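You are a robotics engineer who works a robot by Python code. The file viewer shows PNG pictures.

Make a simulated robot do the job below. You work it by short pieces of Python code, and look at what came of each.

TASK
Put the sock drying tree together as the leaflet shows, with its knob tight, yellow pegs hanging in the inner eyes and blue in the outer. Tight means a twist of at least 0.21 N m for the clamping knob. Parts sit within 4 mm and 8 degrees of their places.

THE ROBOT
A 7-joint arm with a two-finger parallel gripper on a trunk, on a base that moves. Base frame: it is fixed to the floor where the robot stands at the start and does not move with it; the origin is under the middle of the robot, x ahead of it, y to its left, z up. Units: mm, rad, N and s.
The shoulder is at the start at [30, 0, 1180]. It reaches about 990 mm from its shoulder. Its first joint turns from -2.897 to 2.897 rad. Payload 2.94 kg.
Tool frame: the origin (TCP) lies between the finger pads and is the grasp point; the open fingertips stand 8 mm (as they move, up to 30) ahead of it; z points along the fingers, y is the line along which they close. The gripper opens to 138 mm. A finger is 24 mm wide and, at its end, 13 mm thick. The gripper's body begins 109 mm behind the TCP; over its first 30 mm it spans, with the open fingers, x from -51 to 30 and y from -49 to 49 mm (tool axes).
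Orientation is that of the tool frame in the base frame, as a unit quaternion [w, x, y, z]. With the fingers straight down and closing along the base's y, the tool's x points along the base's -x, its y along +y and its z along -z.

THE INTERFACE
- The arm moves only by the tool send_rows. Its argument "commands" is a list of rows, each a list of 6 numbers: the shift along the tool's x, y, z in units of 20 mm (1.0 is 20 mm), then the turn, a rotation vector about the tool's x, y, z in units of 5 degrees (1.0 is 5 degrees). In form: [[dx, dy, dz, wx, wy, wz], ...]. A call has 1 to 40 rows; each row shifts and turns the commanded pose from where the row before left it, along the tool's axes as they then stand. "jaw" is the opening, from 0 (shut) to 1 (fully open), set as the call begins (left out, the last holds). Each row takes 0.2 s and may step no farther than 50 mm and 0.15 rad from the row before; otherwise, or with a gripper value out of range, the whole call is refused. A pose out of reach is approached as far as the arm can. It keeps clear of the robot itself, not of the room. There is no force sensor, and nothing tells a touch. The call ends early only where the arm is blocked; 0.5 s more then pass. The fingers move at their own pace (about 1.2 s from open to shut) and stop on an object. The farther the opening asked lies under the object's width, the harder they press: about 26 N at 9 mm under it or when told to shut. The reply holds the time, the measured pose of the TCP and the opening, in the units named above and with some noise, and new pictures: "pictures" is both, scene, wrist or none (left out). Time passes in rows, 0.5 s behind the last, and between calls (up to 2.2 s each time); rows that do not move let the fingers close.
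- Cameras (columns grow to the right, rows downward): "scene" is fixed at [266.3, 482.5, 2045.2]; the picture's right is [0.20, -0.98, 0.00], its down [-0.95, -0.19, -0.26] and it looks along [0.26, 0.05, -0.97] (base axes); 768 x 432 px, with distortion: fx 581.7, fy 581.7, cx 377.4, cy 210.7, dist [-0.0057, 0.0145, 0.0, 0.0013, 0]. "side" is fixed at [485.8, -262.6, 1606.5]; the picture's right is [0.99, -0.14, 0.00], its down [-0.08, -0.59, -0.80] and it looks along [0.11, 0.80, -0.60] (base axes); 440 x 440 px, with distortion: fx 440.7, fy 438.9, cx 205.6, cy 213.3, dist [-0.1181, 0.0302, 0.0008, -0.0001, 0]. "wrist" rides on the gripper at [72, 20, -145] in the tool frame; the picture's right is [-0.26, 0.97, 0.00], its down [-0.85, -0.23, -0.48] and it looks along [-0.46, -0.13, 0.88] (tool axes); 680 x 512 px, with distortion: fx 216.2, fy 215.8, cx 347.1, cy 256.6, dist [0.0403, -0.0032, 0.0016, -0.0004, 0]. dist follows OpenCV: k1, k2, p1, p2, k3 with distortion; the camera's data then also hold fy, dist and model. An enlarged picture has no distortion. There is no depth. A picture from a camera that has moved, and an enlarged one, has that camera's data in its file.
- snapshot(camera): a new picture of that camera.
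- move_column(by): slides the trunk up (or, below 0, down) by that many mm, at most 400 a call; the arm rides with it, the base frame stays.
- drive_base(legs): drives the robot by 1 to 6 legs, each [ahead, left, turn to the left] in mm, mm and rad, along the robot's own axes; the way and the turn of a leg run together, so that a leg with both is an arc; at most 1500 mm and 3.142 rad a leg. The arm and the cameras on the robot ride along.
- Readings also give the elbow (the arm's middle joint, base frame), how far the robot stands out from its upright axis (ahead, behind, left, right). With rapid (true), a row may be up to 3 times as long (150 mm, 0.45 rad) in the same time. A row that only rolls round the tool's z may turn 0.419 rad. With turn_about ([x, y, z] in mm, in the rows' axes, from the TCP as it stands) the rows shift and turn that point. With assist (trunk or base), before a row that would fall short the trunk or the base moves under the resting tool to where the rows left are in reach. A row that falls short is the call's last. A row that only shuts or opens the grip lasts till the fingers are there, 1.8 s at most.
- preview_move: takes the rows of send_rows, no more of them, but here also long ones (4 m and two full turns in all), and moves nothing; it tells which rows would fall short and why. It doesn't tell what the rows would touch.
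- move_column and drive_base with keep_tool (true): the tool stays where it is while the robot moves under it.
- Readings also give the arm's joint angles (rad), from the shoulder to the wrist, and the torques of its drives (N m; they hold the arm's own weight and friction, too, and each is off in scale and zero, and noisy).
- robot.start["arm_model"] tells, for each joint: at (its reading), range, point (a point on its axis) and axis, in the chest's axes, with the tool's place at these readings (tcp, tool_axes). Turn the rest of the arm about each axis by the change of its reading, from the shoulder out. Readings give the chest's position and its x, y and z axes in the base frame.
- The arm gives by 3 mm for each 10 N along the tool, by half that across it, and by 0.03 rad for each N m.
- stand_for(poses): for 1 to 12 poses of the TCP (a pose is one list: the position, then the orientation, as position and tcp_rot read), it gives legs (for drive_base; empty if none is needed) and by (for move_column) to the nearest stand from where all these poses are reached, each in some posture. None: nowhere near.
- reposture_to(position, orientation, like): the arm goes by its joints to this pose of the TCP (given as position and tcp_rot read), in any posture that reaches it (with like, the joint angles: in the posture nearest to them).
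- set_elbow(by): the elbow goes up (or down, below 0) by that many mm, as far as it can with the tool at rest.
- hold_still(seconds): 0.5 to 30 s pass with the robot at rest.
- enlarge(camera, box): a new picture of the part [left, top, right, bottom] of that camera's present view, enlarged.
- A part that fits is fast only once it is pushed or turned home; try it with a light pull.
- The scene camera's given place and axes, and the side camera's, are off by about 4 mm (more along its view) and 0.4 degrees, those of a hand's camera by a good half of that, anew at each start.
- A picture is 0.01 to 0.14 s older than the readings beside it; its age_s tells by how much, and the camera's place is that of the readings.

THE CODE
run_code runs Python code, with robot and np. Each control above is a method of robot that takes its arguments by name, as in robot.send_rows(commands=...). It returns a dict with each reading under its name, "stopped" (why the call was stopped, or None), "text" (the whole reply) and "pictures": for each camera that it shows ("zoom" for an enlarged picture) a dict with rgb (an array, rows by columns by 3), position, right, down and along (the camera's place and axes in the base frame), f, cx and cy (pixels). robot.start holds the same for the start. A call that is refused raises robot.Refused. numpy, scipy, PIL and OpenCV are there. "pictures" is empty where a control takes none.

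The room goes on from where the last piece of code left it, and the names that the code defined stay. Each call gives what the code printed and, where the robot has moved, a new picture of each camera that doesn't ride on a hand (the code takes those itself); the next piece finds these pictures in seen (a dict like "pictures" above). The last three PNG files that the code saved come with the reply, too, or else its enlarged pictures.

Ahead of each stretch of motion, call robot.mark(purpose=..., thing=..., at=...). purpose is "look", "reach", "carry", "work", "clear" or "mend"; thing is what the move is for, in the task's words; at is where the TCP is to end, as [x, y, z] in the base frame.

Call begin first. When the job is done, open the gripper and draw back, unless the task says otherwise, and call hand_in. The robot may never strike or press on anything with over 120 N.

Request:
begin()

```text
The code runs in /workdir/runs/start0.
time_s: 0.0
position: [414.9, 113.3, 1266.9]
tcp_rot: [-0.001, 0.001, 1.0, -0.001]
opening: 138.0
joint angles: [-0.393, 0.044, -0.11, 1.621, 0.003, 1.477, 0.283]
joint torques: [0.29, -10.69, -0.27, -8.05, -0.03, 0.03, 0.03]
elbow: [75.6, 13.2, 1538.9]
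trunk travel left (down, up): [-400.0, 54.0]
robot x, y, heading: [-2.5, 0.3, 0.001]
stands out: [466.0, 283.0, 294.0, 283.0]
chest position: [-0.5, 0.7, 1179.8]
chest axes: [[1.0, 0.0, 0.0], [0.0, 1.0, 0.0], [0.0, 0.0, 1.0]]
at 0 s; pictures: scene, side
```

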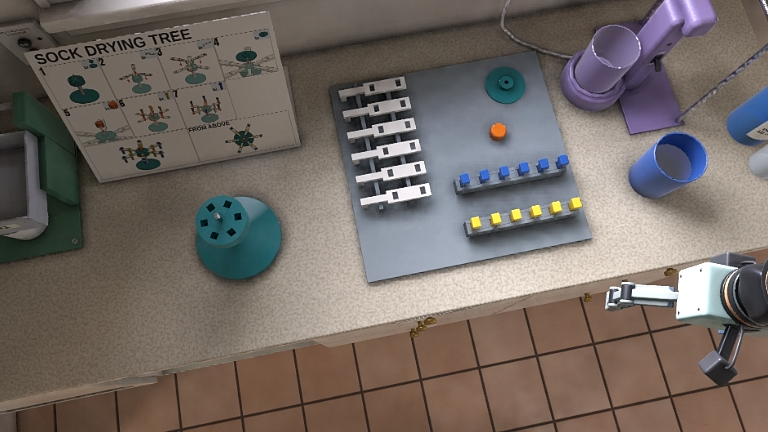

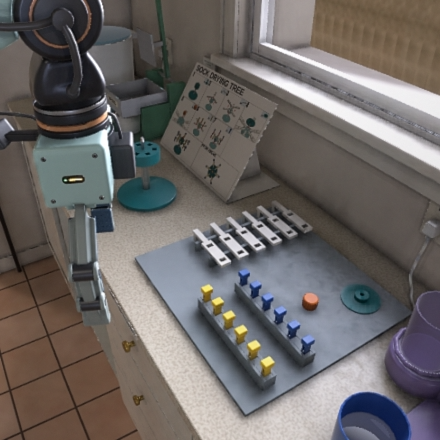

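```python
from PIL import Image
import cv2, json
def save(p, name, scale=1):
    a = p['rgb'] if isinstance(p, dict) else p
    im = Image.fromarray(np.asarray(a).astype(np.uint8))
    if scale!=1: im = im.resize((int(im.width*scale), int(im.height*scale)), Image.LANCZOS)
    im.save(name)
print(robot.start.keys())
print(robot.start['arm_model'])
r = robot.enlarge(camera='scene', box=[20,0,310,190])
print(r['text'])
z=r['pictures']['zoom']; print({k:(v if k!='rgb' else v.shape) for k,v in z.items()})
save(z,'leaf.png')
```

```text
dict_keys(['stopped', 'text', 'time_s', 'position', 'tcp_rot', 'opening', 'joint angles', 'joint torques', 'elbow', 'trunk travel left (down, up)', 'robot x, y, heading', 'stands out', 'chest position', 'chest axes', 'pictures', 'arm_model'])
{'at': [-0.39183, 0.04416, -0.10943, 1.62141, 0.00384, 1.47602, 0.28205], 'range': [[-2.86234, 2.86234], [-1.46608, 2.05949], [-2.56563, 2.56563], [0.03491, 2.56563], [-2.86234, 2.86234], [-2.00713, 2.00713], [-3.00197, 3.00197]], 'point': [[30.0, 0.0, -140.0], [30.0, 0.0, 0.0], [34.4, 1.8, 107.9], [77.5, 15.6, 358.1], [187.7, 47.7, 381.6], [415.2, 113.7, 359.2], [415.2, 113.6, 289.2]], 'axis': [[0.0, 0.0, -1.0], [-0.3819, 0.9242, 0.0], [0.0408, 0.0168, 0.999], [-0.2789, 0.9603, -0.0048], [0.9562, 0.2772, -0.0944], [-0.2785, 0.9604, -0.0009], [0.0004, -0.0008, -1.0]], 'slides': [False, False, False, False, False, False, False], 'tcp': [415.3, 113.4, 87.2], 'tool_axes': [[-1.0, -0.0002, -0.0004], [-0.0002, 1.0, -0.0008], [0.0004, -0.0008, -1.0]]}
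2.29 times; it has an f, cx and cy of its own
{'position': array([ 266.3,  482.5, 2045.2]), 'right': array([ 0.1966, -0.9805,  0.    ]), 'down': array([-0.9466, -0.1898, -0.2606]), 'along': array([ 0.2555,  0.0512, -0.9654]), 'f': 1329.9, 'cx': 870.6, 'cy': 482.4, 'age_s': 0.085, 'rgb': (435, 768, 3)}
at 0 s; pictures: leaf.png
```

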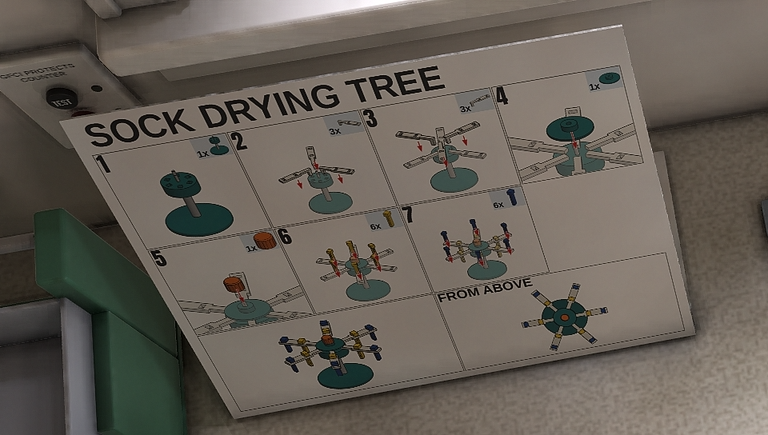

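```python
def zoom(cam, box, name=None):
    r = robot.enlarge(camera=cam, box=box)
    z = r['pictures']['zoom']
    if name: save(z, name)
    return z
z1=zoom('scene',[50,40,170,110],'l1.png')
z2=zoom('scene',[155,25,283,97],'l2.png')
z3=zoom('scene',[65,90,193,162],'l3.png')
```

```text
at 0 s; pictures: l1.png, l2.png, l3.png
```

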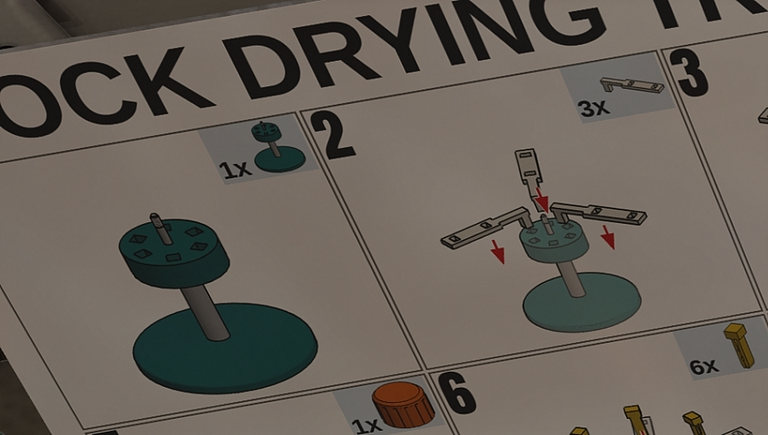

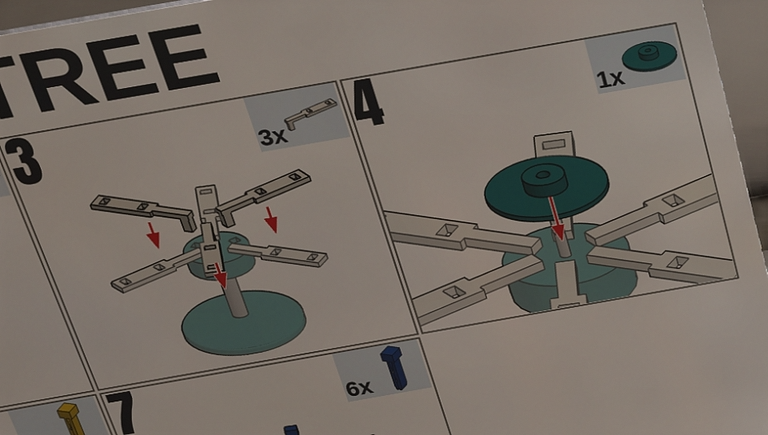

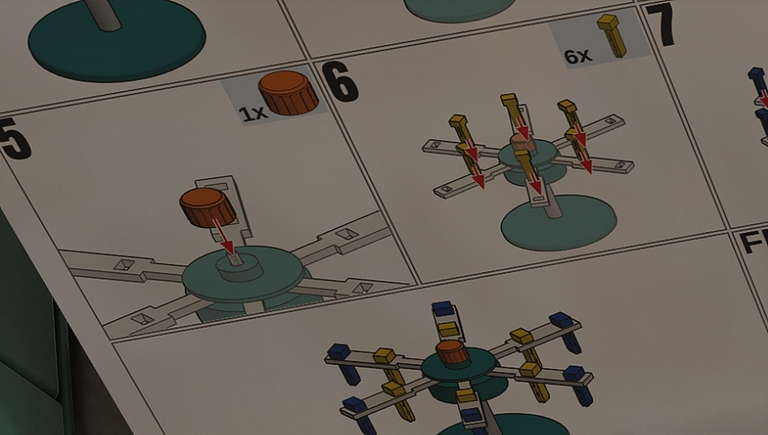

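```python
z1=zoom('scene',[160,80,288,162],'l1.png')
z2=zoom('scene',[90,120,200,182],'l2.png')
z3=zoom('scene',[180,180,308,290],'l3.png')
```

```text
at 0 s; pictures: l1.png, l2.png, l3.png
```

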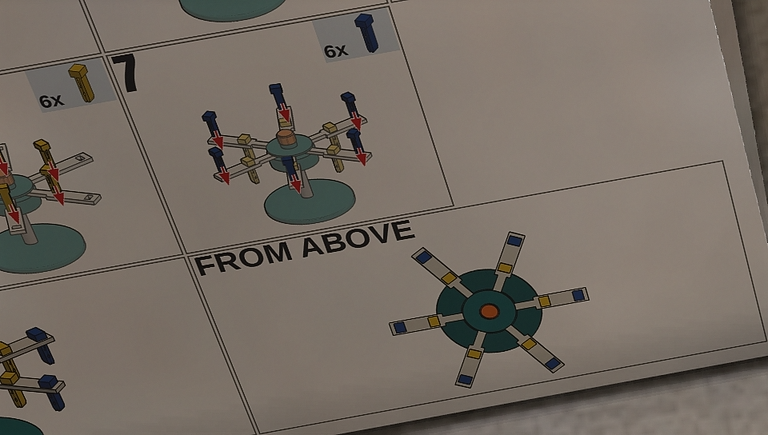

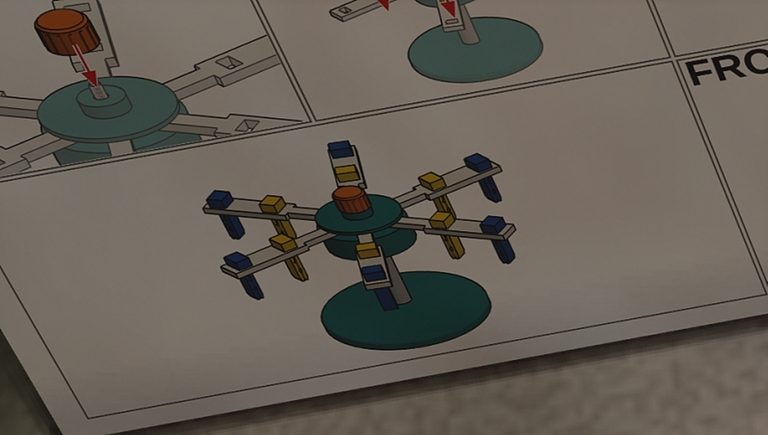

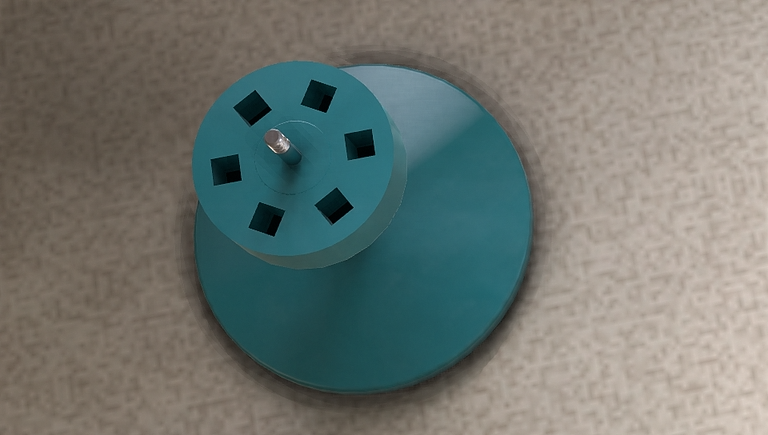

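```python
za=zoom('scene',[325,68,453,140],'l1.png')
zb=zoom('scene',[325,140,453,222],'l2.png')
zc=zoom('scene',[445,145,595,245],'l3.png')
```

```text
at 0 s; pictures: l1.png, l2.png, l3.png
```

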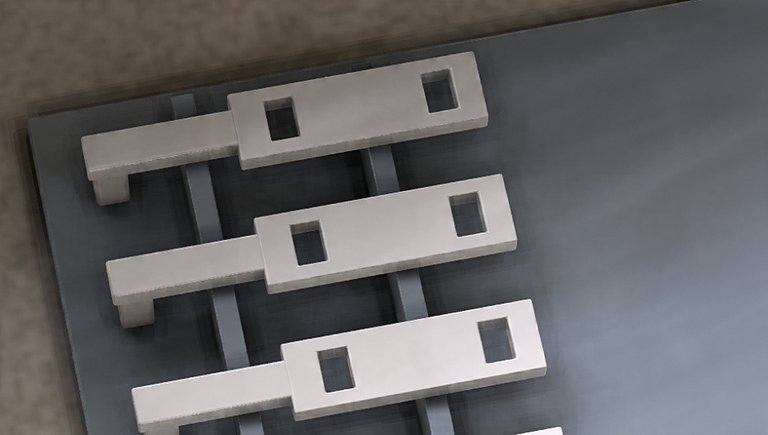

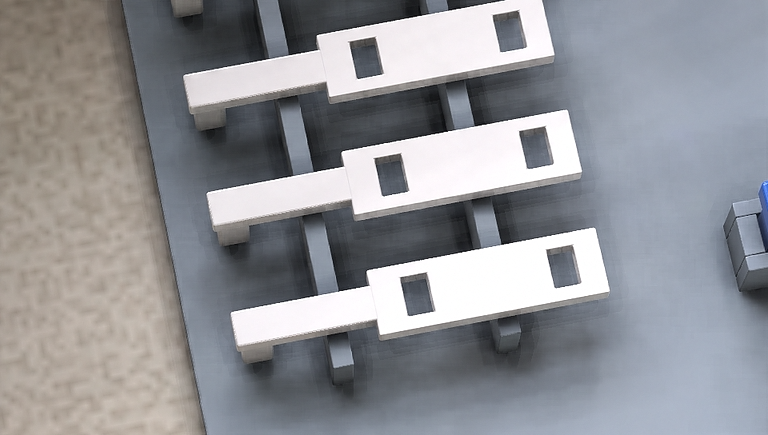

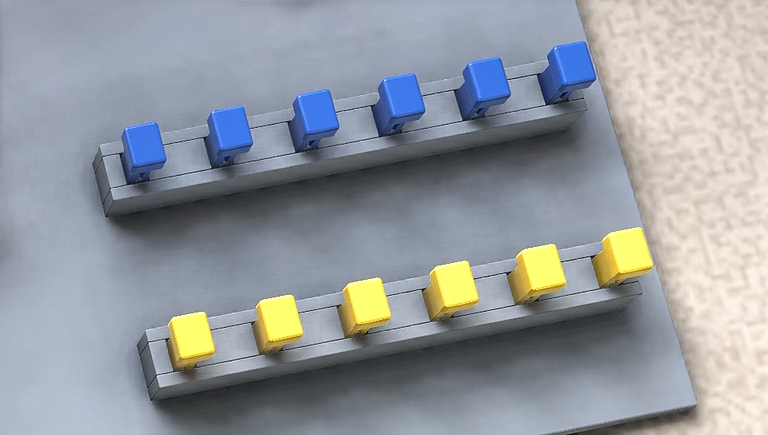

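```python
sa=zoom('side',[185,175,320,290],'l1.png')
sb=zoom('side',[185,260,325,400],'l2.png')
sc=zoom('side',[105,125,195,220],'l3.png')
```

```text
at 0 s; pictures: l1.png, l2.png, l3.png
```

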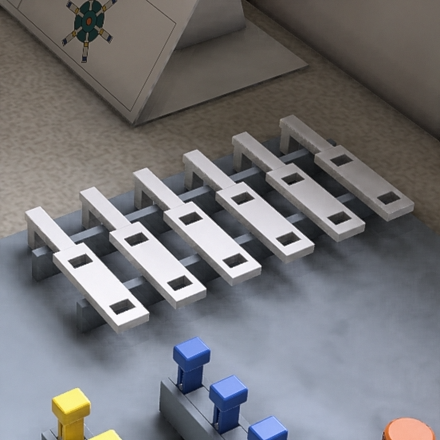

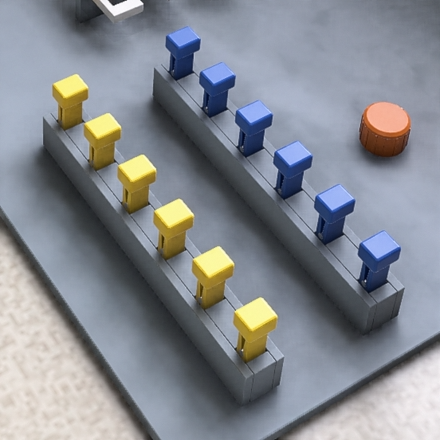

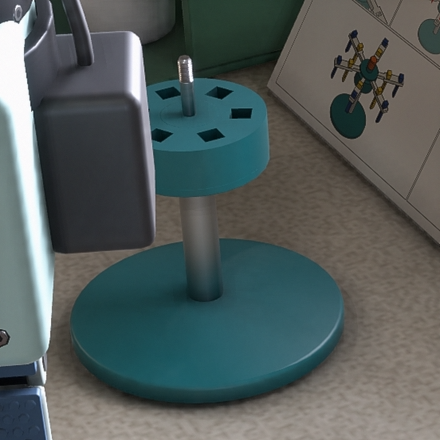

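```python
zk=zoom('scene',[450,62,578,150],'l1.png')
sk=zoom('side',[295,255,385,345],'l2.png')
sp=zoom('side',[245,325,325,405],'l3.png')
for z in (zk,sk,sp): print({k:(v if k!='rgb' else v.shape) for k,v in z.items()})
```

```text
{'position': array([ 266.3,  482.5, 2045.2]), 'right': array([ 0.1966, -0.9805,  0.    ]), 'down': array([-0.9466, -0.1898, -0.2606]), 'along': array([ 0.2555,  0.0512, -0.9654]), 'f': 2876.0, 'cx': -290.9, 'cy': 734.9, 'age_s': 0.085, 'rgb': (435, 768, 3)}
{'position': array([ 485.8, -262.6, 1606.5]), 'right': array([ 0.9908, -0.1352,  0.    ]), 'down': array([-0.0805, -0.59  , -0.8034]), 'along': array([ 0.1086,  0.796 , -0.5954]), 'f': 2044.2, 'cx': -417.3, 'cy': -193.3, 'age_s': 0.087, 'rgb': (440, 440, 3)}
{'position': array([ 485.8, -262.6, 1606.5]), 'right': array([ 0.9908, -0.1352,  0.    ]), 'down': array([-0.0805, -0.59  , -0.8034]), 'along': array([ 0.1086,  0.796 , -0.5954]), 'f': 2272.8, 'cx': -199.9, 'cy': -583.0, 'age_s': 0.087, 'rgb': (440, 440, 3)}
at 0 s; pictures: l1.png, l2.png, l3.png
```

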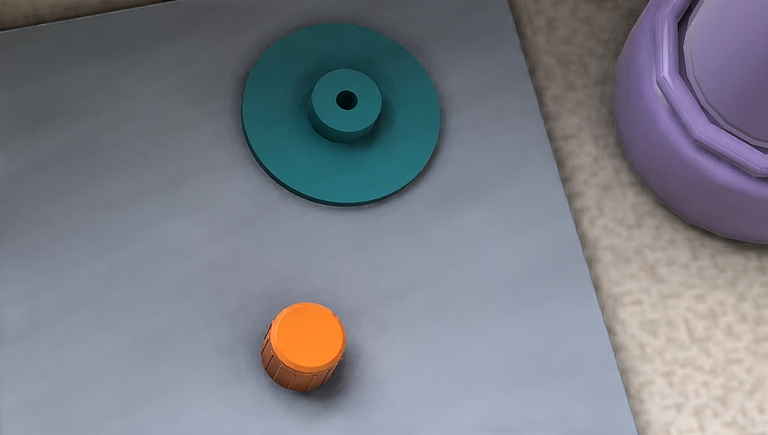

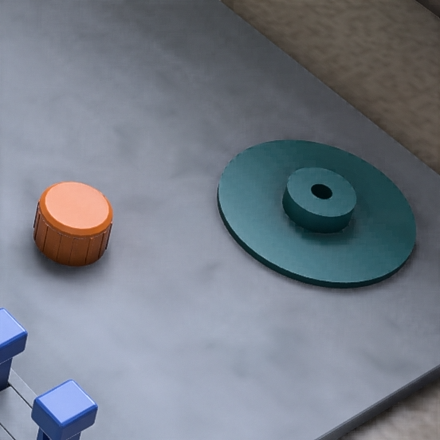

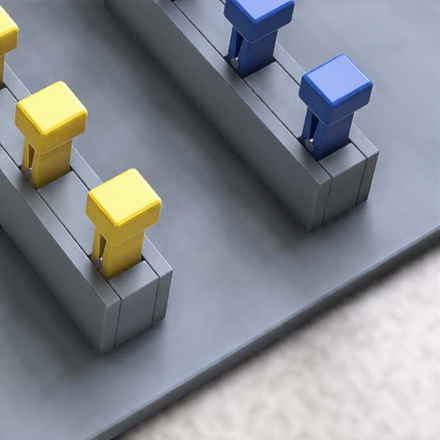

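```python
w0=robot.snapshot(camera='wrist'); save(w0['pictures']['wrist'],'l1.png',1.5)
print({k:(v if k!='rgb' else v.shape) for k,v in w0['pictures']['wrist'].items()})
zh=zoom('scene',[180,185,265,255],'l2.png')
sh=zoom('side',[115,125,185,195],'l3.png')
for z in (zh,sh): print({k:(v if k!='rgb' else v.shape) for k,v in z.items()})
```

```text
{'position': array([ 342.8,  133.3, 1412.6]), 'right': array([ 2.602e-01,  9.655e-01, -7.000e-04]), 'down': array([ 0.8492, -0.2285,  0.4761]), 'along': array([ 0.4596, -0.1244, -0.8794]), 'f': 216.2, 'cx': 347.1, 'cy': 256.6, 'fy': 215.8, 'dist': array([ 0.0403, -0.0032,  0.0016, -0.0004,  0.    ]), 'model': 'radial', 'age_s': 0.022, 'rgb': (512, 680, 3)}
{'position': array([ 266.3,  482.5, 2045.2]), 'right': array([ 0.1966, -0.9805,  0.    ]), 'down': array([-0.9466, -0.1898, -0.2606]), 'along': array([ 0.2555,  0.0512, -0.9654]), 'f': 3610.1, 'cx': 1346.9, 'cy': 159.7, 'age_s': 0.085, 'rgb': (435, 768, 3)}
{'position': array([ 485.8, -262.6, 1606.5]), 'right': array([ 0.9908, -0.1352,  0.    ]), 'down': array([-0.0805, -0.59  , -0.8034]), 'along': array([ 0.1086,  0.796 , -0.5954]), 'f': 2722.1, 'cx': 566.2, 'cy': 553.2, 'age_s': 0.087, 'rgb': (440, 440, 3)}
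at 0 s; pictures: l1.png, l2.png, l3.png
```

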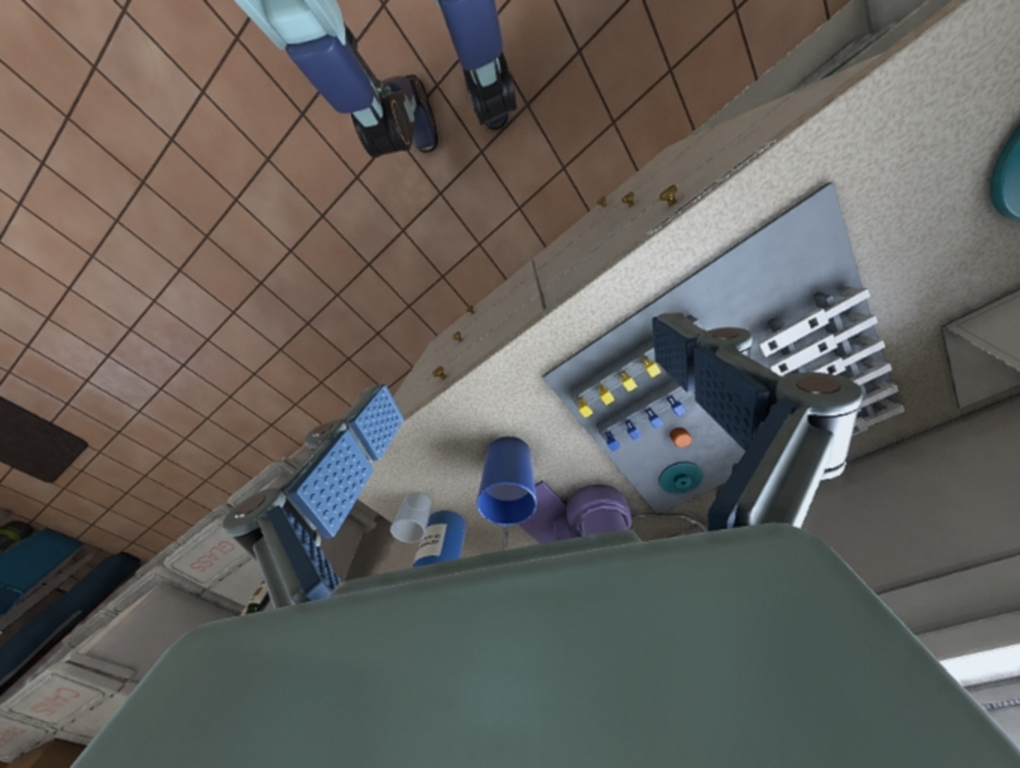

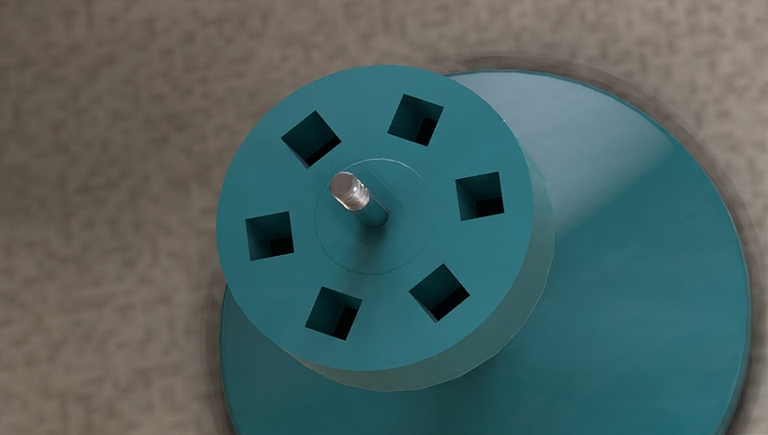

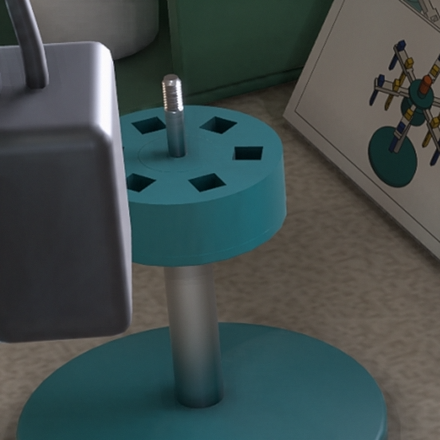

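```python
from scipy.spatial.transform import Rotation as Rot
from scipy.optimize import least_squares
np.set_printoptions(precision=2, suppress=True, linewidth=160)
def camR(p):
    R=np.array([p['right'],p['down'],p['along']],float)
    U,S,Vt=np.linalg.svd(R); return U@Vt   # rows: cam axes in base
def ray(p,uv):
    u,v=uv
    fx=p['f']; fy=p.get('fy',fx)
    if 'dist' in p:
        K=np.array([[fx,0,p['cx']],[0,fy,p['cy']],[0,0,1]])
        xy=cv2.undistortPointsIter(np.array([[[u,v]]],float),K,np.array(p['dist'],float),None,None,(3,100,1e-9))[0,0]
    else: xy=np.array([(u-p['cx'])/fx,(v-p['cy'])/fy])
    d=camR(p).T@np.array([xy[0],xy[1],1]); return np.array(p['position'],float), d/np.linalg.norm(d)
def proj(p,X):
    X=np.atleast_2d(np.array(X,float)); Xc=(X-p['position'])@camR(p).T
    x=Xc[:,0]/Xc[:,2]; y=Xc[:,1]/Xc[:,2]
    if 'dist' in p:
        k1,k2,p1,p2,k3=p['dist']; r2=x*x+y*y; s=1+k1*r2+k2*r2**2+k3*r2**3
        x,y=x*s+2*p1*x*y+p2*(r2+2*x*x), y*s+p1*(r2+2*y*y)+2*p2*x*y
    return np.stack([x*p['f']+p['cx'], y*p.get('fy',p['f'])+p['cy']],1)
def tri(*obs):
    A=np.zeros((3,3)); b=np.zeros(3); rs=[]
    for p,uv in obs:
        o,d=ray(p,uv); M=np.eye(3)-np.outer(d,d); A+=M; b+=M@o; rs.append((o,M))
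    X=np.linalg.solve(A,b); return X, np.array([np.linalg.norm(M@(X-o)) for o,M in rs])
def onz(p,uv,z):
    o,d=ray(p,uv); return o+d*(z-o[2])/d[2]
print('stud top',tri((zh,(343,185)),(sh,(171,78))))
print('stud base',tri((zh,(375,215)),(sh,(177,153))))
for a,b in [((480,196),(207,182)),((415,120),(248,153)),((311,139),(218,125)),((269,235),(149,125))]:
    print('hole',tri((zh,a),(sh,b)))
print('cap hole',tri((zk,(346.5,100)),(sk,(321.5,191))))
print('knob top',tri((zk,(308,337)),(sk,(75,206))))
print('yellow last',tri((zc,(629,249)),(sp,(124,196))))
print('blue last',tri((zc,(572,62)),(sp,(337,79))))
print('yellow first',tri((zc,(191,334)),(sb,(70,85))))
print('blue first',tri((zc,(143,143)),(sb,(183,38))))
print('arm0 outer eye',tri((zb,(563,266)),(sa,(122,307))))
print('arm0 inner eye',tri((zb,(416,294)),(sa,(79,261))))
print('arm5 outer eye',tri((za,(439,91)),(sa,(386,198))))
print('arm5 inner eye',tri((za,(282,119)),(sa,(341,160))))
S0=robot.start['pictures']
print('tray corner',tri((S0['scene'],(591,238)),(S0['side'],(247,413))))
print('tray corner',tri((S0['scene'],(369,281)),(S0['side'],(135,258))))
```

```text
stud top (array([ 460.92,  805.32, 1077.26]), array([0.27, 0.27]))
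stud base (array([ 460.88,  805.85, 1041.21]), array([0.21, 0.21]))
hole (array([ 472.65,  777.88, 1041.15]), array([0.17, 0.17]))
hole (array([ 491.06,  802.28, 1040.75]), array([0.23, 0.23]))
hole (array([ 479.3 ,  830.1 , 1040.88]), array([0.09, 0.09]))
hole (array([ 449.18,  834.12, 1040.99]), array([0.27, 0.27]))
cap hole (array([902.44, 327.42, 913.22]), array([2.36, 2.36]))
knob top (array([786.45, 328.9 , 919.07]), array([2.05, 2.05]))
yellow last (array([649.01, 164.63, 957.98]), array([2.23, 2.23]))
blue last (array([732.71, 199.64, 958.03]), array([2.49, 2.49]))
yellow first (array([570.61, 350.78, 959.34]), array([1.45, 1.45]))
blue first (array([654.59, 385.46, 958.05]), array([1.34, 1.34]))
arm0 outer eye (array([622.44, 461.13, 930.11]), array([1.2, 1.2]))
arm0 inner eye (array([600.03, 513.43, 930.65]), array([0.72, 0.72]))
arm5 outer eye (array([843.82, 553.54, 931.69]), array([0.5, 0.5]))
arm5 inner eye (array([823.2 , 605.58, 931.39]), array([1.11, 1.11]))
tray corner (array([603.9 , 109.17, 894.49]), array([4.11, 4.11]))
tray corner (array([424.78, 531.24, 896.64]), array([0.81, 0.81]))
at 0 s; pictures: none, as the robot has not moved
```

```python
sc0=S0['scene']; sd0=S0['side']
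for uv in [(100,388),(320,340),(480,301),(600,279),(700,258)]:
    print('edge',onz(sc0,uv,890))
e1=onz(sc0,(591,238),895); e2=onz(sc0,(369,281),895)
vv=(e2-e1); vv/=np.linalg.norm(vv); uu=np.array([vv[1],-vv[0],0]); print(uu,vv,np.degrees(np.arctan2(uu[1],uu[0])))
def UV(X): return np.array([X@uu,X@vv,X[2]])
for uv in [(100,388),(320,340),(480,301),(600,279),(700,258)]:
    print('edge uv',UV(onz(sc0,uv,890)))
print('leaflet top right',UV(tri((sc0,(269,11)),(sd0,(278,104)))[0]))
print('leaflet top left',UV(tri((sc0,(26,53)),(sd0,(204,57)))[0]))
print('leaflet bottom right',UV(tri((sc0,(300,146)),(sd0,(225,206)))[0]))
print('hub',UV(np.array([461,806,1041.])))
for n,X in dict(cap=[902,327,913],knob=[786,329,919],yl=[649,165,958],yf=[571,351,958],a0=[600,513,930],a5=[823,605,930]).items(): print(n,UV(np.array(X,float)))
zz=zoom('scene',[330,200,768,432],'l1.png')
zz2=zoom('side',[180,0,440,260],'l2.png')
zz3=zoom('side',[0,180,260,440],'l3.png')
```

```text
edge [125.42 993.21 890.  ]
edge [295.16 602.02 890.  ]
edge [430.81 309.   890.  ]
edge [520.96  81.34 890.  ]
edge [ 602.87 -111.11  890.  ]
[0.92 0.38 0.  ] [-0.38  0.92  0.  ] 22.354710900671346
edge uv [493.75 870.87 890.  ]
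edge uv [501.95 444.52 890.  ]
edge uv [515.96 121.92 890.  ]
edge uv [ 512.75 -122.92  890.  ]
edge uv [ 515.31 -332.05  890.  ]
leaflet top right [1055.65  415.44 1158.99]
leaflet top left [1058.55  826.95 1170.11]
leaflet bottom right [907.56 420.56 882.16]
hub [ 732.91  570.09 1041.  ]
cap [958.58 -40.64 913.  ]
knob [852.06   5.33 919.  ]
yl [662.98 -94.24 958.  ]
yf [661.59 107.45 958.  ]
a0 [750.02 246.24 930.  ]
a5 [991.25 246.51 930.  ]
at 0 s; pictures: l1.png, l2.png, l3.png
```

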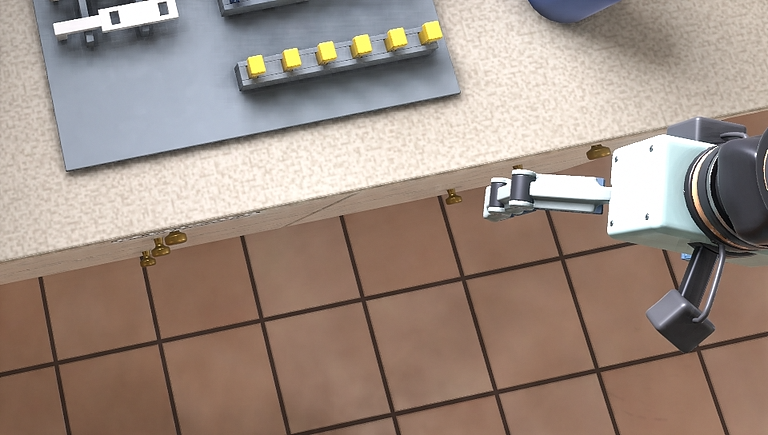

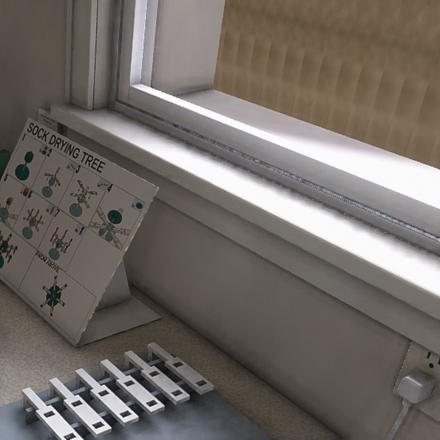

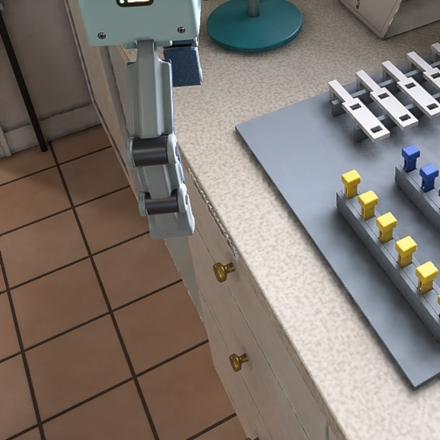

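```python
zhat=np.array([0,0,1.])
def XY(u,v,z): return uu*u+vv*v+zhat*z
def Rdown(xdir):
    x=np.array([xdir[0],xdir[1],0.]); x/=np.linalg.norm(x); z=-zhat; y=np.cross(z,x); return np.stack([x,y,z],1)
def Ryaw(a): return Rdown([np.cos(a),np.sin(a)])
def quat(R):
    q=Rot.from_matrix(R).as_quat(); return [float(q[3]),float(q[0]),float(q[1]),float(q[2])]
def q2R(q): return Rot.from_quat([q[1],q[2],q[3],q[0]]).as_matrix()
def pose(p,R): return [float(x) for x in p]+quat(R)
Ps=[pose(XY(991,295,950),Rdown(vv)), pose(XY(750,295,950),Rdown(vv))]
print(robot.stand_for(poses=Ps)['text'])
Ps2=Ps+[pose(XY(733,720,1080),Rdown(vv)),pose(XY(870,650,1080),Rdown(uu))]
print(robot.stand_for(poses=Ps2)['text'])
Ps3=Ps2+[pose(XY(958,-40,930),Rdown(-uu)),pose(XY(752,-95,980),Rdown(vv))]
print(robot.stand_for(poses=Ps3)['text'])
zf=zoom('wrist',[140,0,400,140],'l1.png')
w=w0['pictures']['wrist']
for uv in [(250,103),(283,100),(333,85)]:
    print(onz(w,uv,40))
```

```text
legs: None
by: None
legs: None
by: None
legs: None
by: None
[  64.23 -307.34   40.  ]
[  94.34 -139.41   40.  ]
[102.26 124.84  40.  ]
at 0 s; pictures: scene, side, l1.png
```

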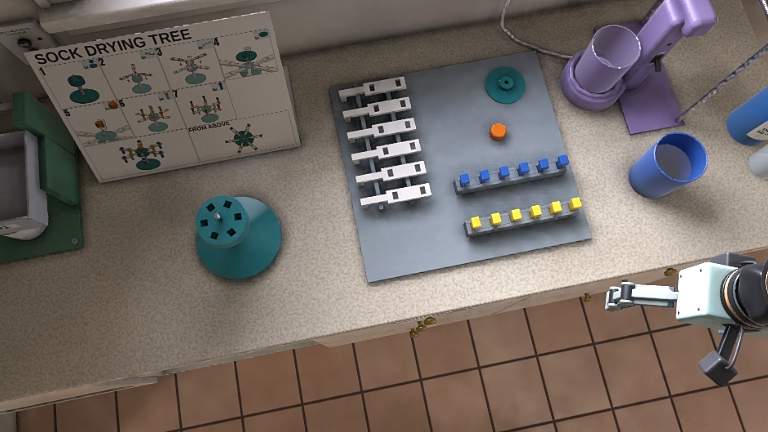

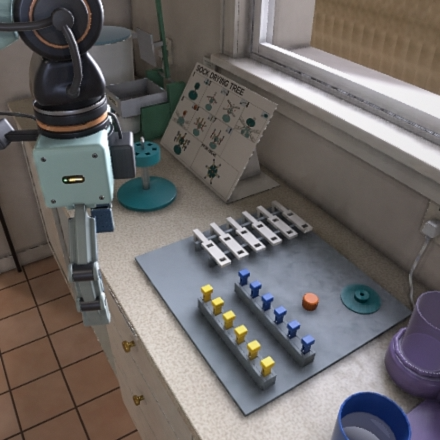

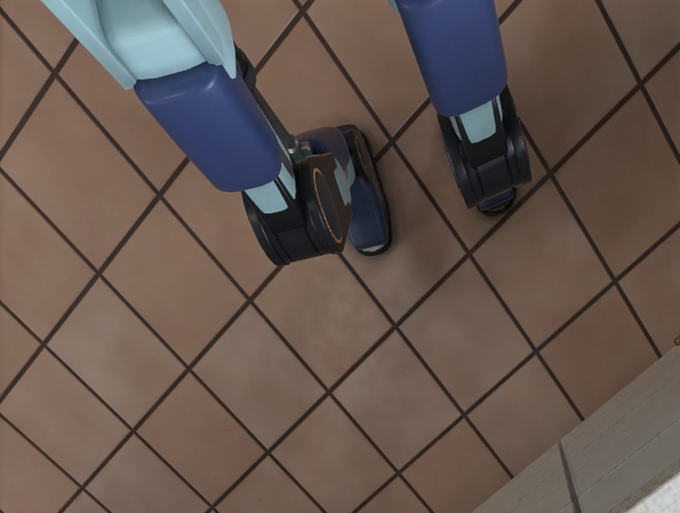

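```python
def sf(Ps):
    r=robot.stand_for(poses=Ps)
    legs=r.get('legs'); 
    if legs is None: return None
    x,y,h=0,0,0
    for a,l,t in legs:
        if abs(t)<1e-6: dx,dy=a,l
        else:
            s,c=np.sin(t)/t,(1-np.cos(t))/t; dx,dy=a*s-l*c,a*c+l*s
        x+=dx*np.cos(h)-dy*np.sin(h); y+=dx*np.sin(h)+dy*np.cos(h); h+=t
    return legs,r.get('by'),UV(np.array([x,y,0]))[:2],np.degrees(h)
for u in [750,850,900,945,991]:
    print(u, sf([pose(XY(u,295,950),Rdown(vv))]))
print('cap',sf([pose(XY(958,-40,930),Rdown(-uu))]))
print('hub',sf([pose(XY(733,570,1080),Rdown(-uu))]))
```

```text
750 ([[150.0, 150.0, 0.0]], 0.0, array([195.78,  81.68]), np.float64(0.0))
850 ([[75.0, 375.0, 0.0]], 0.0, array([211.99, 318.29]), np.float64(0.0))
900 ([[75.0, 375.0, 0.0]], 0.0, array([211.99, 318.29]), np.float64(0.0))
945 None
991 None
cap None
hub ([[75.0, 375.0, 0.0]], 0.0, array([211.99, 318.29]), np.float64(0.0))
at 0 s; pictures: scene, side
```

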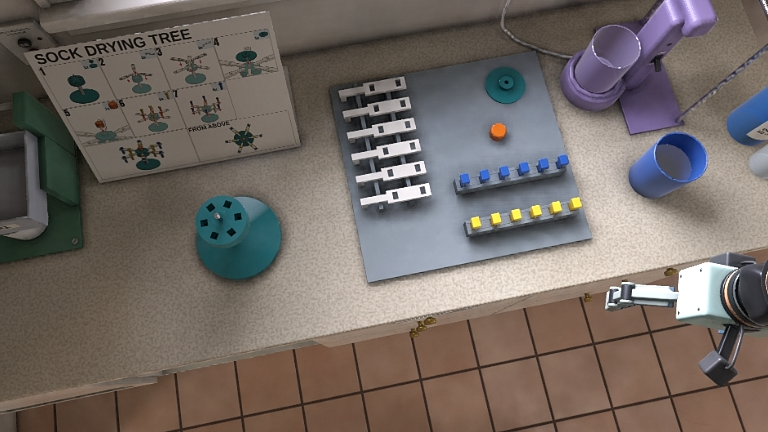

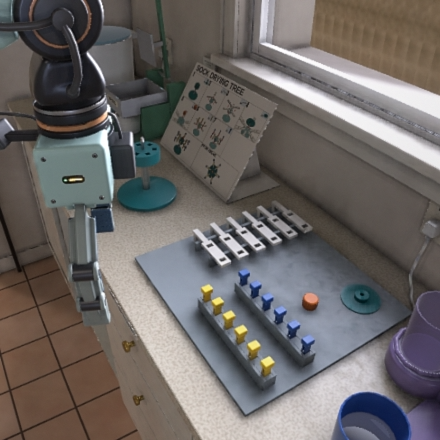

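```python
import time
t=time.time()
for v in [-100,50,150,295,450]:
    for u in [915,930,945]:
        print(u,v, sf([pose(XY(u,v,930),Rdown(vv))]))
print(time.time()-t)
print('knob',UV(tri((zz,(177,238)),(zz3,(224,271)))[0]),tri((zz,(177,238)),(zz3,(224,271)))[1])
print('knob',UV(tri((zz,(598,152)),(zz3,(224,271)))[0]),tri((zz,(598,152)),(zz3,(224,271)))[1])
print('knob',UV(tri((zz,(160,246)),(zz3,(238,362)))[0]),tri((zz,(160,246)),(zz3,(238,362)))[1])
```

```text
915 -100 ([[225.0, 0.0, 0.0], [0.0, 0.0, 0.262]], 0.0, array([208.09, -85.58]), np.float64(15.01149423242757))
930 -100 None
945 -100 None
915 50 None
930 50 None
945 50 None
915 150 None
930 150 None
945 150 None
915 295 ([[75.0, 375.0, 0.0]], 0.0, array([211.99, 318.29]), np.float64(0.0))
930 295 None
945 295 None
915 450 ([[0.0, 600.0, 0.0]], 0.0, array([228.2 , 554.91]), np.float64(0.0))
930 450 None
945 450 None
7.068507194519043
knob [508.06 210.78 749.09] [3.03 3.03]
knob [ 456.38 -109.07 1177.91] [25.9 25.9]
knob [511.1  213.48 504.26] [1.59 1.59]
at 0 s; pictures: scene, side
```

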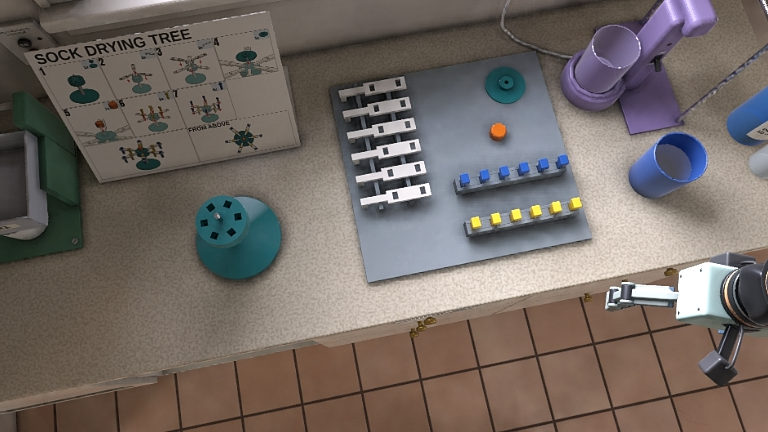

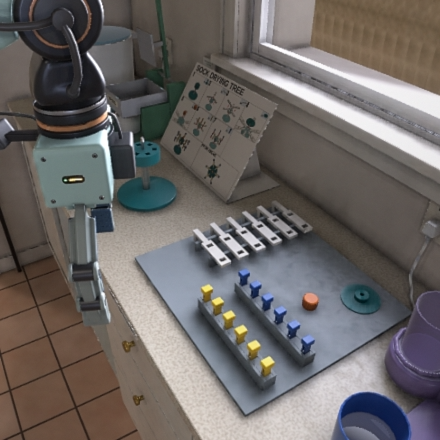

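```python
st=robot.start
def rel_row(p0,R0,p1,R1):
    return list(R0.T@(np.array(p1)-p0)/20)+list(Rot.from_matrix(R0.T@R1).as_rotvec()/np.radians(5))
p0=np.array(st['position']); R0=q2R(st['tcp_rot'])
for d in [680,690,700,710,720]:
    p1=np.array([30+d,0,930.])
    r=robot.preview_move(commands=[rel_row(p0,R0,p1,R0)])
    print(d,r['text'])
print(r.keys())
```

```text
680 every row is in reach
690 every row is in reach
700 every row is in reach
710 every row is in reach
720 would fall short: row 1 (row 1: the arm is stretched; short by 11.0 mm and 0.0 rad; no clear posture reaches the last pose from here; it does with the base 100.0 mm ahead and 0.0 to the left; it does with the tool turned by [0.0, -0.262, 0.0] rad about the base axes; with assist the robot looks for a place from which the rows are in reach)
dict_keys(['stopped', 'text', 'would fall short', 'pictures'])
at 0 s; pictures: scene, side
```

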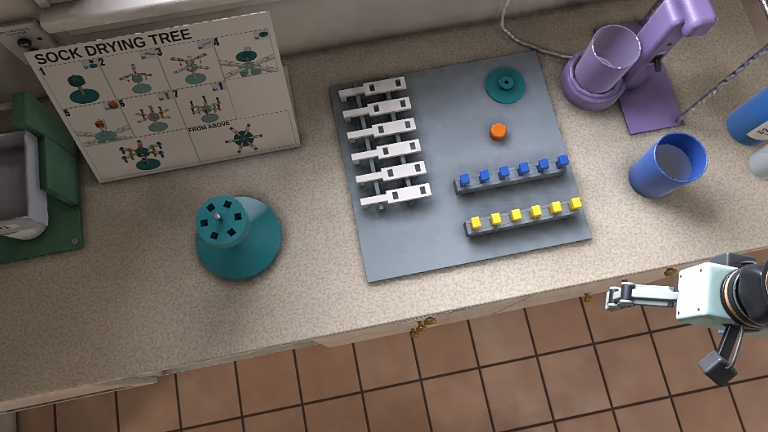

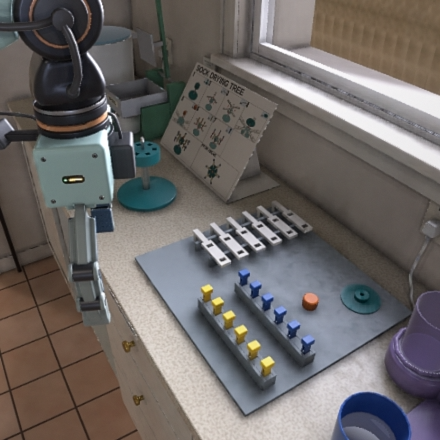

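```python
from scipy.ndimage import map_coordinates, gaussian_filter
def prep(p,sig=0.8):
    if '_g' not in p:
        a=p['rgb'].astype(float); p['_g']=np.stack([gaussian_filter(a[...,c],sig) for c in range(3)],-1)
    return p['_g']
def sample_segs(segs,n=8,trim=0.15):
    # segs: (M,2,3) -> points (M*n,3), tangents
    segs=np.asarray(segs,float); t=np.linspace(trim,1-trim,n)
    P=segs[:,0,None,:]+(segs[:,1]-segs[:,0])[:,None,:]*t[None,:,None]
    T=np.repeat((segs[:,1]-segs[:,0])[:,None,:],n,1); T/=np.linalg.norm(T,axis=-1,keepdims=True)
    return P.reshape(-1,3),T.reshape(-1,3)
def find_edges(p,P,T,rng=5,ming=3,prior=0.5):
    g=prep(p); uv=proj(p,P); t=proj(p,P+0.2*T)-uv; t/=np.linalg.norm(t,axis=1,keepdims=True)+1e-12
    nrm=np.stack([-t[:,1],t[:,0]],1); s=np.arange(-rng-1,rng+1.01,0.25)
    prof=0
    for k in (-1.5,0,1.5):
        q=uv[:,None,:]+nrm[:,None,:]*s[None,:,None]+k*t[:,None,:]
        prof=prof+np.stack([map_coordinates(g[...,c],[q[...,1],q[...,0]],order=1,mode='nearest') for c in range(3)],-1)/3
    d=np.linalg.norm(prof[:,4:]-prof[:,:-4],axis=-1); ss=s[2:-2]
    wgt=1-prior*(ss/ss.max())**2
    i=np.argmax(d*wgt,1); ic=np.clip(i,3,len(ss)-4); ar=np.arange(len(i))
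    idx=ic[:,None]+np.arange(-3,4)[None,:]; dd=d[ar[:,None],idx]; dd=np.maximum(dd-0.6*dd.max(1,keepdims=True),0)
    off=(dd*ss[idx]).sum(1)/(dd.sum(1)+1e-9)
    H,W=g.shape[:2]
    ok=(d[ar,i]>ming)&(i>=2)&(i<=len(ss)-3)&(uv[:,0]>rng)&(uv[:,0]<W-rng)&(uv[:,1]>rng)&(uv[:,1]<H-rng)
    return uv+nrm*off[:,None],nrm,ok,d[ar,i]
def fit_edges(views,x0,rngs=(8,4,2.5,2),prior=None,verbose=True,ming=3):
    # views: list of f(x)->(cam,P,T)
    x=np.array(x0,float)
    for rng in rngs:
        obs=[]
        for f in views:
            p,P,T=f(x); obs.append(find_edges(p,P,T,rng,ming))
        def res(x):
            out=[]
            for f,(e,n,ok,st) in zip(views,obs):
                p,P,T=f(x); out.append((((proj(p,P)-e)*n).sum(1))[ok])
            if prior is not None: out.append(prior(x))
            return np.concatenate(out)
        s=least_squares(res,x,loss='soft_l1',f_scale=0.5); x=s.x
    r=res(x)
    if verbose: print('n',len(r),'med|r| %.2f'%np.median(np.abs(r)),[int(o[2].sum()) for o in obs],'of',[len(o[2]) for o in obs])
    return x
def rect(c,ex,ey,a,b):
    k=[c+ex*a/2*i+ey*b/2*j for i,j in ((1,1),(-1,1),(-1,-1),(1,-1))]
    return [[k[i],k[(i+1)%4]] for i in range(4)]
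def circ(c,r,n=48,a0=0,a1=2*np.pi,R=np.eye(3)):
    a=np.linspace(a0,a1,n,endpoint=False)
    return c+r*np.stack([np.cos(a),np.sin(a),0*a],1)@R.T, np.stack([-np.sin(a),np.cos(a),0*a],1)@R.T
def dirv(a): return np.array([np.cos(a),np.sin(a),0.])
def draw(p,Ps,name=None,scale=2,col=(255,0,0),crop=None,rad=1):
    im=cv2.resize(p['rgb'].astype(np.uint8),None,fx=scale,fy=scale,interpolation=cv2.INTER_CUBIC)
    if not isinstance(Ps,list): Ps=[Ps]
    cols=[col,(0,255,0),(255,255,0),(0,255,255),(255,0,255)]
    for j,P in enumerate(Ps):
        for u,v in proj(p,P):
            if np.isfinite(u) and abs(u)<5000 and abs(v)<5000:
                cv2.circle(im,(int(round(((u+.5)*scale-.5)*16)),int(round(((v+.5)*scale-.5)*16))),int(rad*16),cols[j%5],-1,cv2.LINE_AA,4)
    if crop: im=im[int(crop[1]*scale):int(crop[3]*scale),int(crop[0]*scale):int(crop[2]*scale)]
    if name: save(im,name)
    return im
def hub_holes(c,yaw,rh,a,b,ks=range(6)):
    segs=[]
    for k in ks:
        e=dirv(yaw+k*np.pi/3); segs+=rect(c+e*rh,e,np.cross(zhat,e),a,b)
    return segs
def vh(x):
    c=np.array([x[0],x[1],1041.]); P,T=sample_segs(hub_holes(c,x[2],x[3],x[4],x[5]))
    P2,T2=circ(c,x[6]); return zh,np.vstack([P,P2]),np.vstack([T,T2])
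xh=fit_edges([vh],[460.9,806,np.radians(-7),30.5,12.6,12.6,45]); print(xh,np.degrees(xh[2]))
draw(zh,vh(xh)[1],'l1.png',crop=(200,50,560,400),scale=2.5)
```

```text
n 240 med|r| 0.08 [240] of [240]
[460.94 806.09  -0.13  30.26  12.54  12.53  45.37] -7.423198095947424
at 0 s; pictures: l1.png
```

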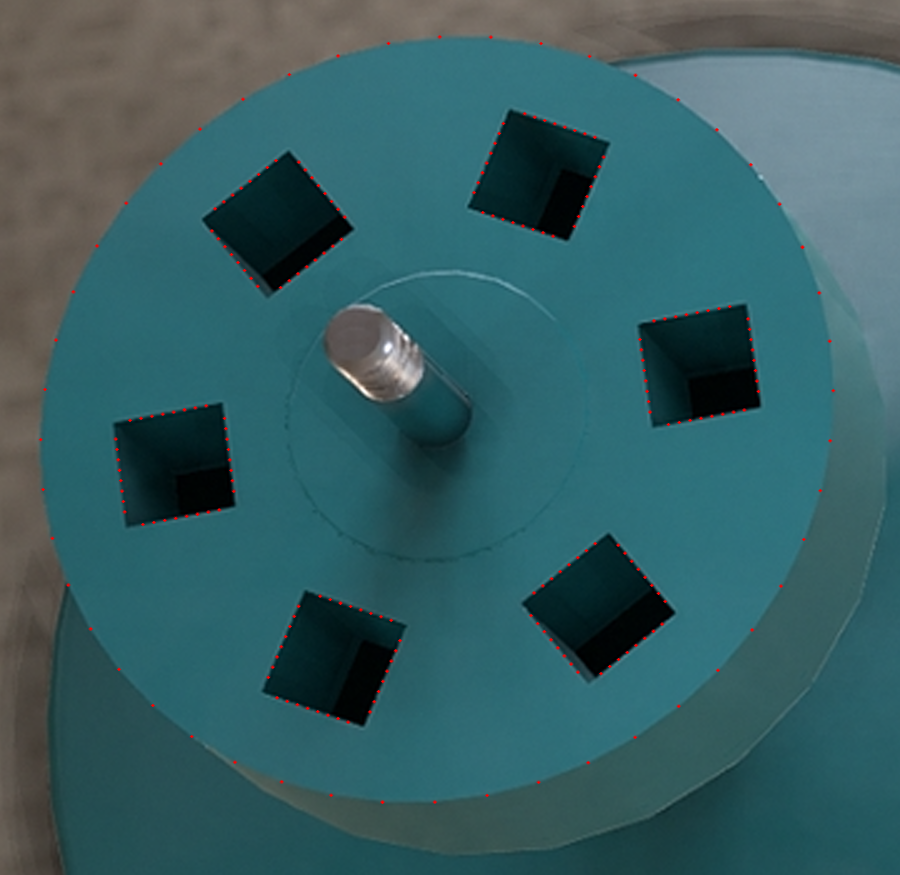

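```python
# arm model: origin at tenon centre on top face; ex outward
def arm_top(o,ex,ey,D):
    s0,s1,s2,wn,ww,e1,e2,ea,eb=D
    q=lambda s,t:o+ex*s+ey*t
    pts=[q(s0,-wn/2),q(s1,-wn/2),q(s1,-ww/2),q(s2,-ww/2),q(s2,ww/2),q(s1,ww/2),q(s1,wn/2),q(s0,wn/2)]
    segs=[[pts[i],pts[(i+1)%8]] for i in range(8)]
    return segs+rect(q(e1,0),ex,ey,ea,eb)+rect(q(e2,0),ex,ey,ea,eb)
for uv in [(231,312),(237,347),(367,270),(595,228),(608,292),(380,334),(401,276),(426,273),(433,313),(406,316)]:
    print(uv,UV(onz(zb,uv,930.5)))
zt=zoom('scene',[335,165,400,220],'l1.png')
stn=zoom('side',[185,205,235,255],'l2.png')
zt2=zoom('scene',[330,75,395,125],'l3.png')
```

```text
(231, 312) [755.91 316.5  930.5 ]
(237, 347) [742.04 316.8  930.5 ]
(367, 270) [762.33 263.09 930.5 ]
(595, 228) [762.13 175.09 930.5 ]
(608, 292) [736.48 175.69 930.5 ]
(380, 334) [736.77 263.19 930.5 ]
(401, 276) [757.55 250.97 930.5 ]
(426, 273) [756.91 241.48 930.5 ]
(433, 313) [741.01 242.03 930.5 ]
(406, 316) [741.8  252.23 930.5 ]
at 0 s; pictures: l1.png, l2.png, l3.png
```

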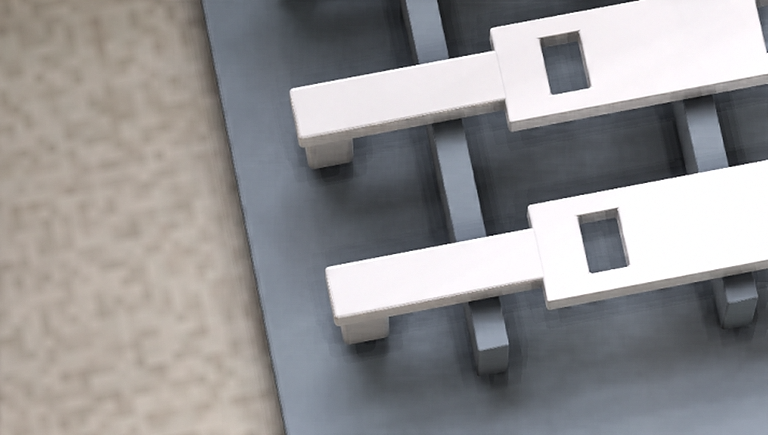

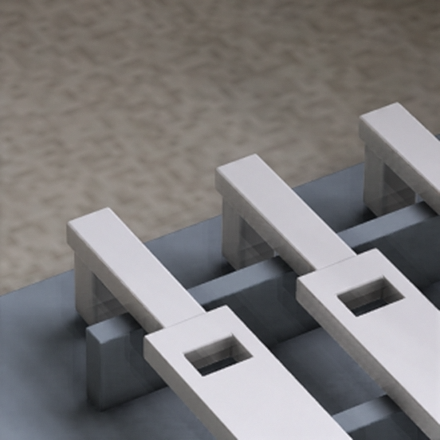

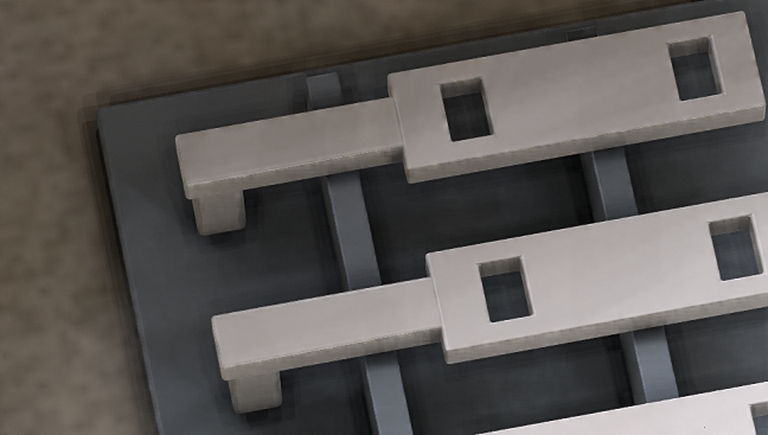

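```python
def box_around(cam0,X,half=(64,36)):
    u,v=proj(cam0,X)[0]; return [int(round(u-half[0])),int(round(v-half[1])),int(round(u+half[0])),int(round(v+half[1]))]
angU=np.arctan2(uu[1],uu[0]); angV=angU+np.pi/2
armz=[]; armfit=[]
D0=[-7,46.5,134.5,14,26,63,119.5,10,16]
for i in range(6):
    c=XY(749.3+48.3*i,246,930.5)
    z=zoom('scene',box_around(sc0,c,(50,28))); armz.append(z)
    o0=XY(749.1+48.35*i,309.7,930.5)
    def va(x,z=z):
        ex=dirv(x[2]); D=[-7]+list(x[3:]); P,T=sample_segs(arm_top(np.array([x[0],x[1],930.5]),ex,np.cross(zhat,ex),D),n=10); return z,P,T
    x=fit_edges([va],[o0[0],o0[1],angV+np.pi]+D0[1:],rngs=(4,3,2,2)); armfit.append(x)
    print(i,UV(np.array([x[0],x[1],0]))[:2],'%.2f'%np.degrees(x[2]-angV-np.pi),x[3:])
    if i in (0,5): draw(z,va(x)[1],'l%d.png'%(1 if i==0 else 2),scale=1.6)
```

```text
n 160 med|r| 0.03 [160] of [160]
0 [749.2  309.87] 0.18 [ 46.48 134.88  13.55  25.79  63.54 119.93  10.56  15.74]
n 160 med|r| 0.05 [160] of [160]
1 [797.57 310.06] 0.17 [ 46.46 134.84  13.56  25.75  63.53 119.91  10.55  15.75]
n 160 med|r| 0.04 [160] of [160]
2 [845.92 310.3 ] 0.15 [ 46.5  134.87  13.57  25.76  63.54 119.92  10.55  15.74]
n 160 med|r| 0.05 [160] of [160]
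3 [894.28 310.58] 0.15 [ 46.53 134.94  13.55  25.77  63.6  119.99  10.56  15.75]
n 160 med|r| 0.06 [160] of [160]
4 [942.61 310.96] 0.15 [ 46.73 135.12  13.63  25.76  63.78 120.16  10.54  15.66]
n 110 med|r| 0.07 [110] of [160]
5 [ 987.78 2756.83] 0.07 [1740.64 2580.68 7106.52   25.92 2509.35 2565.76   10.56   15.56]
at 0 s; pictures: l1.png, l2.png
```

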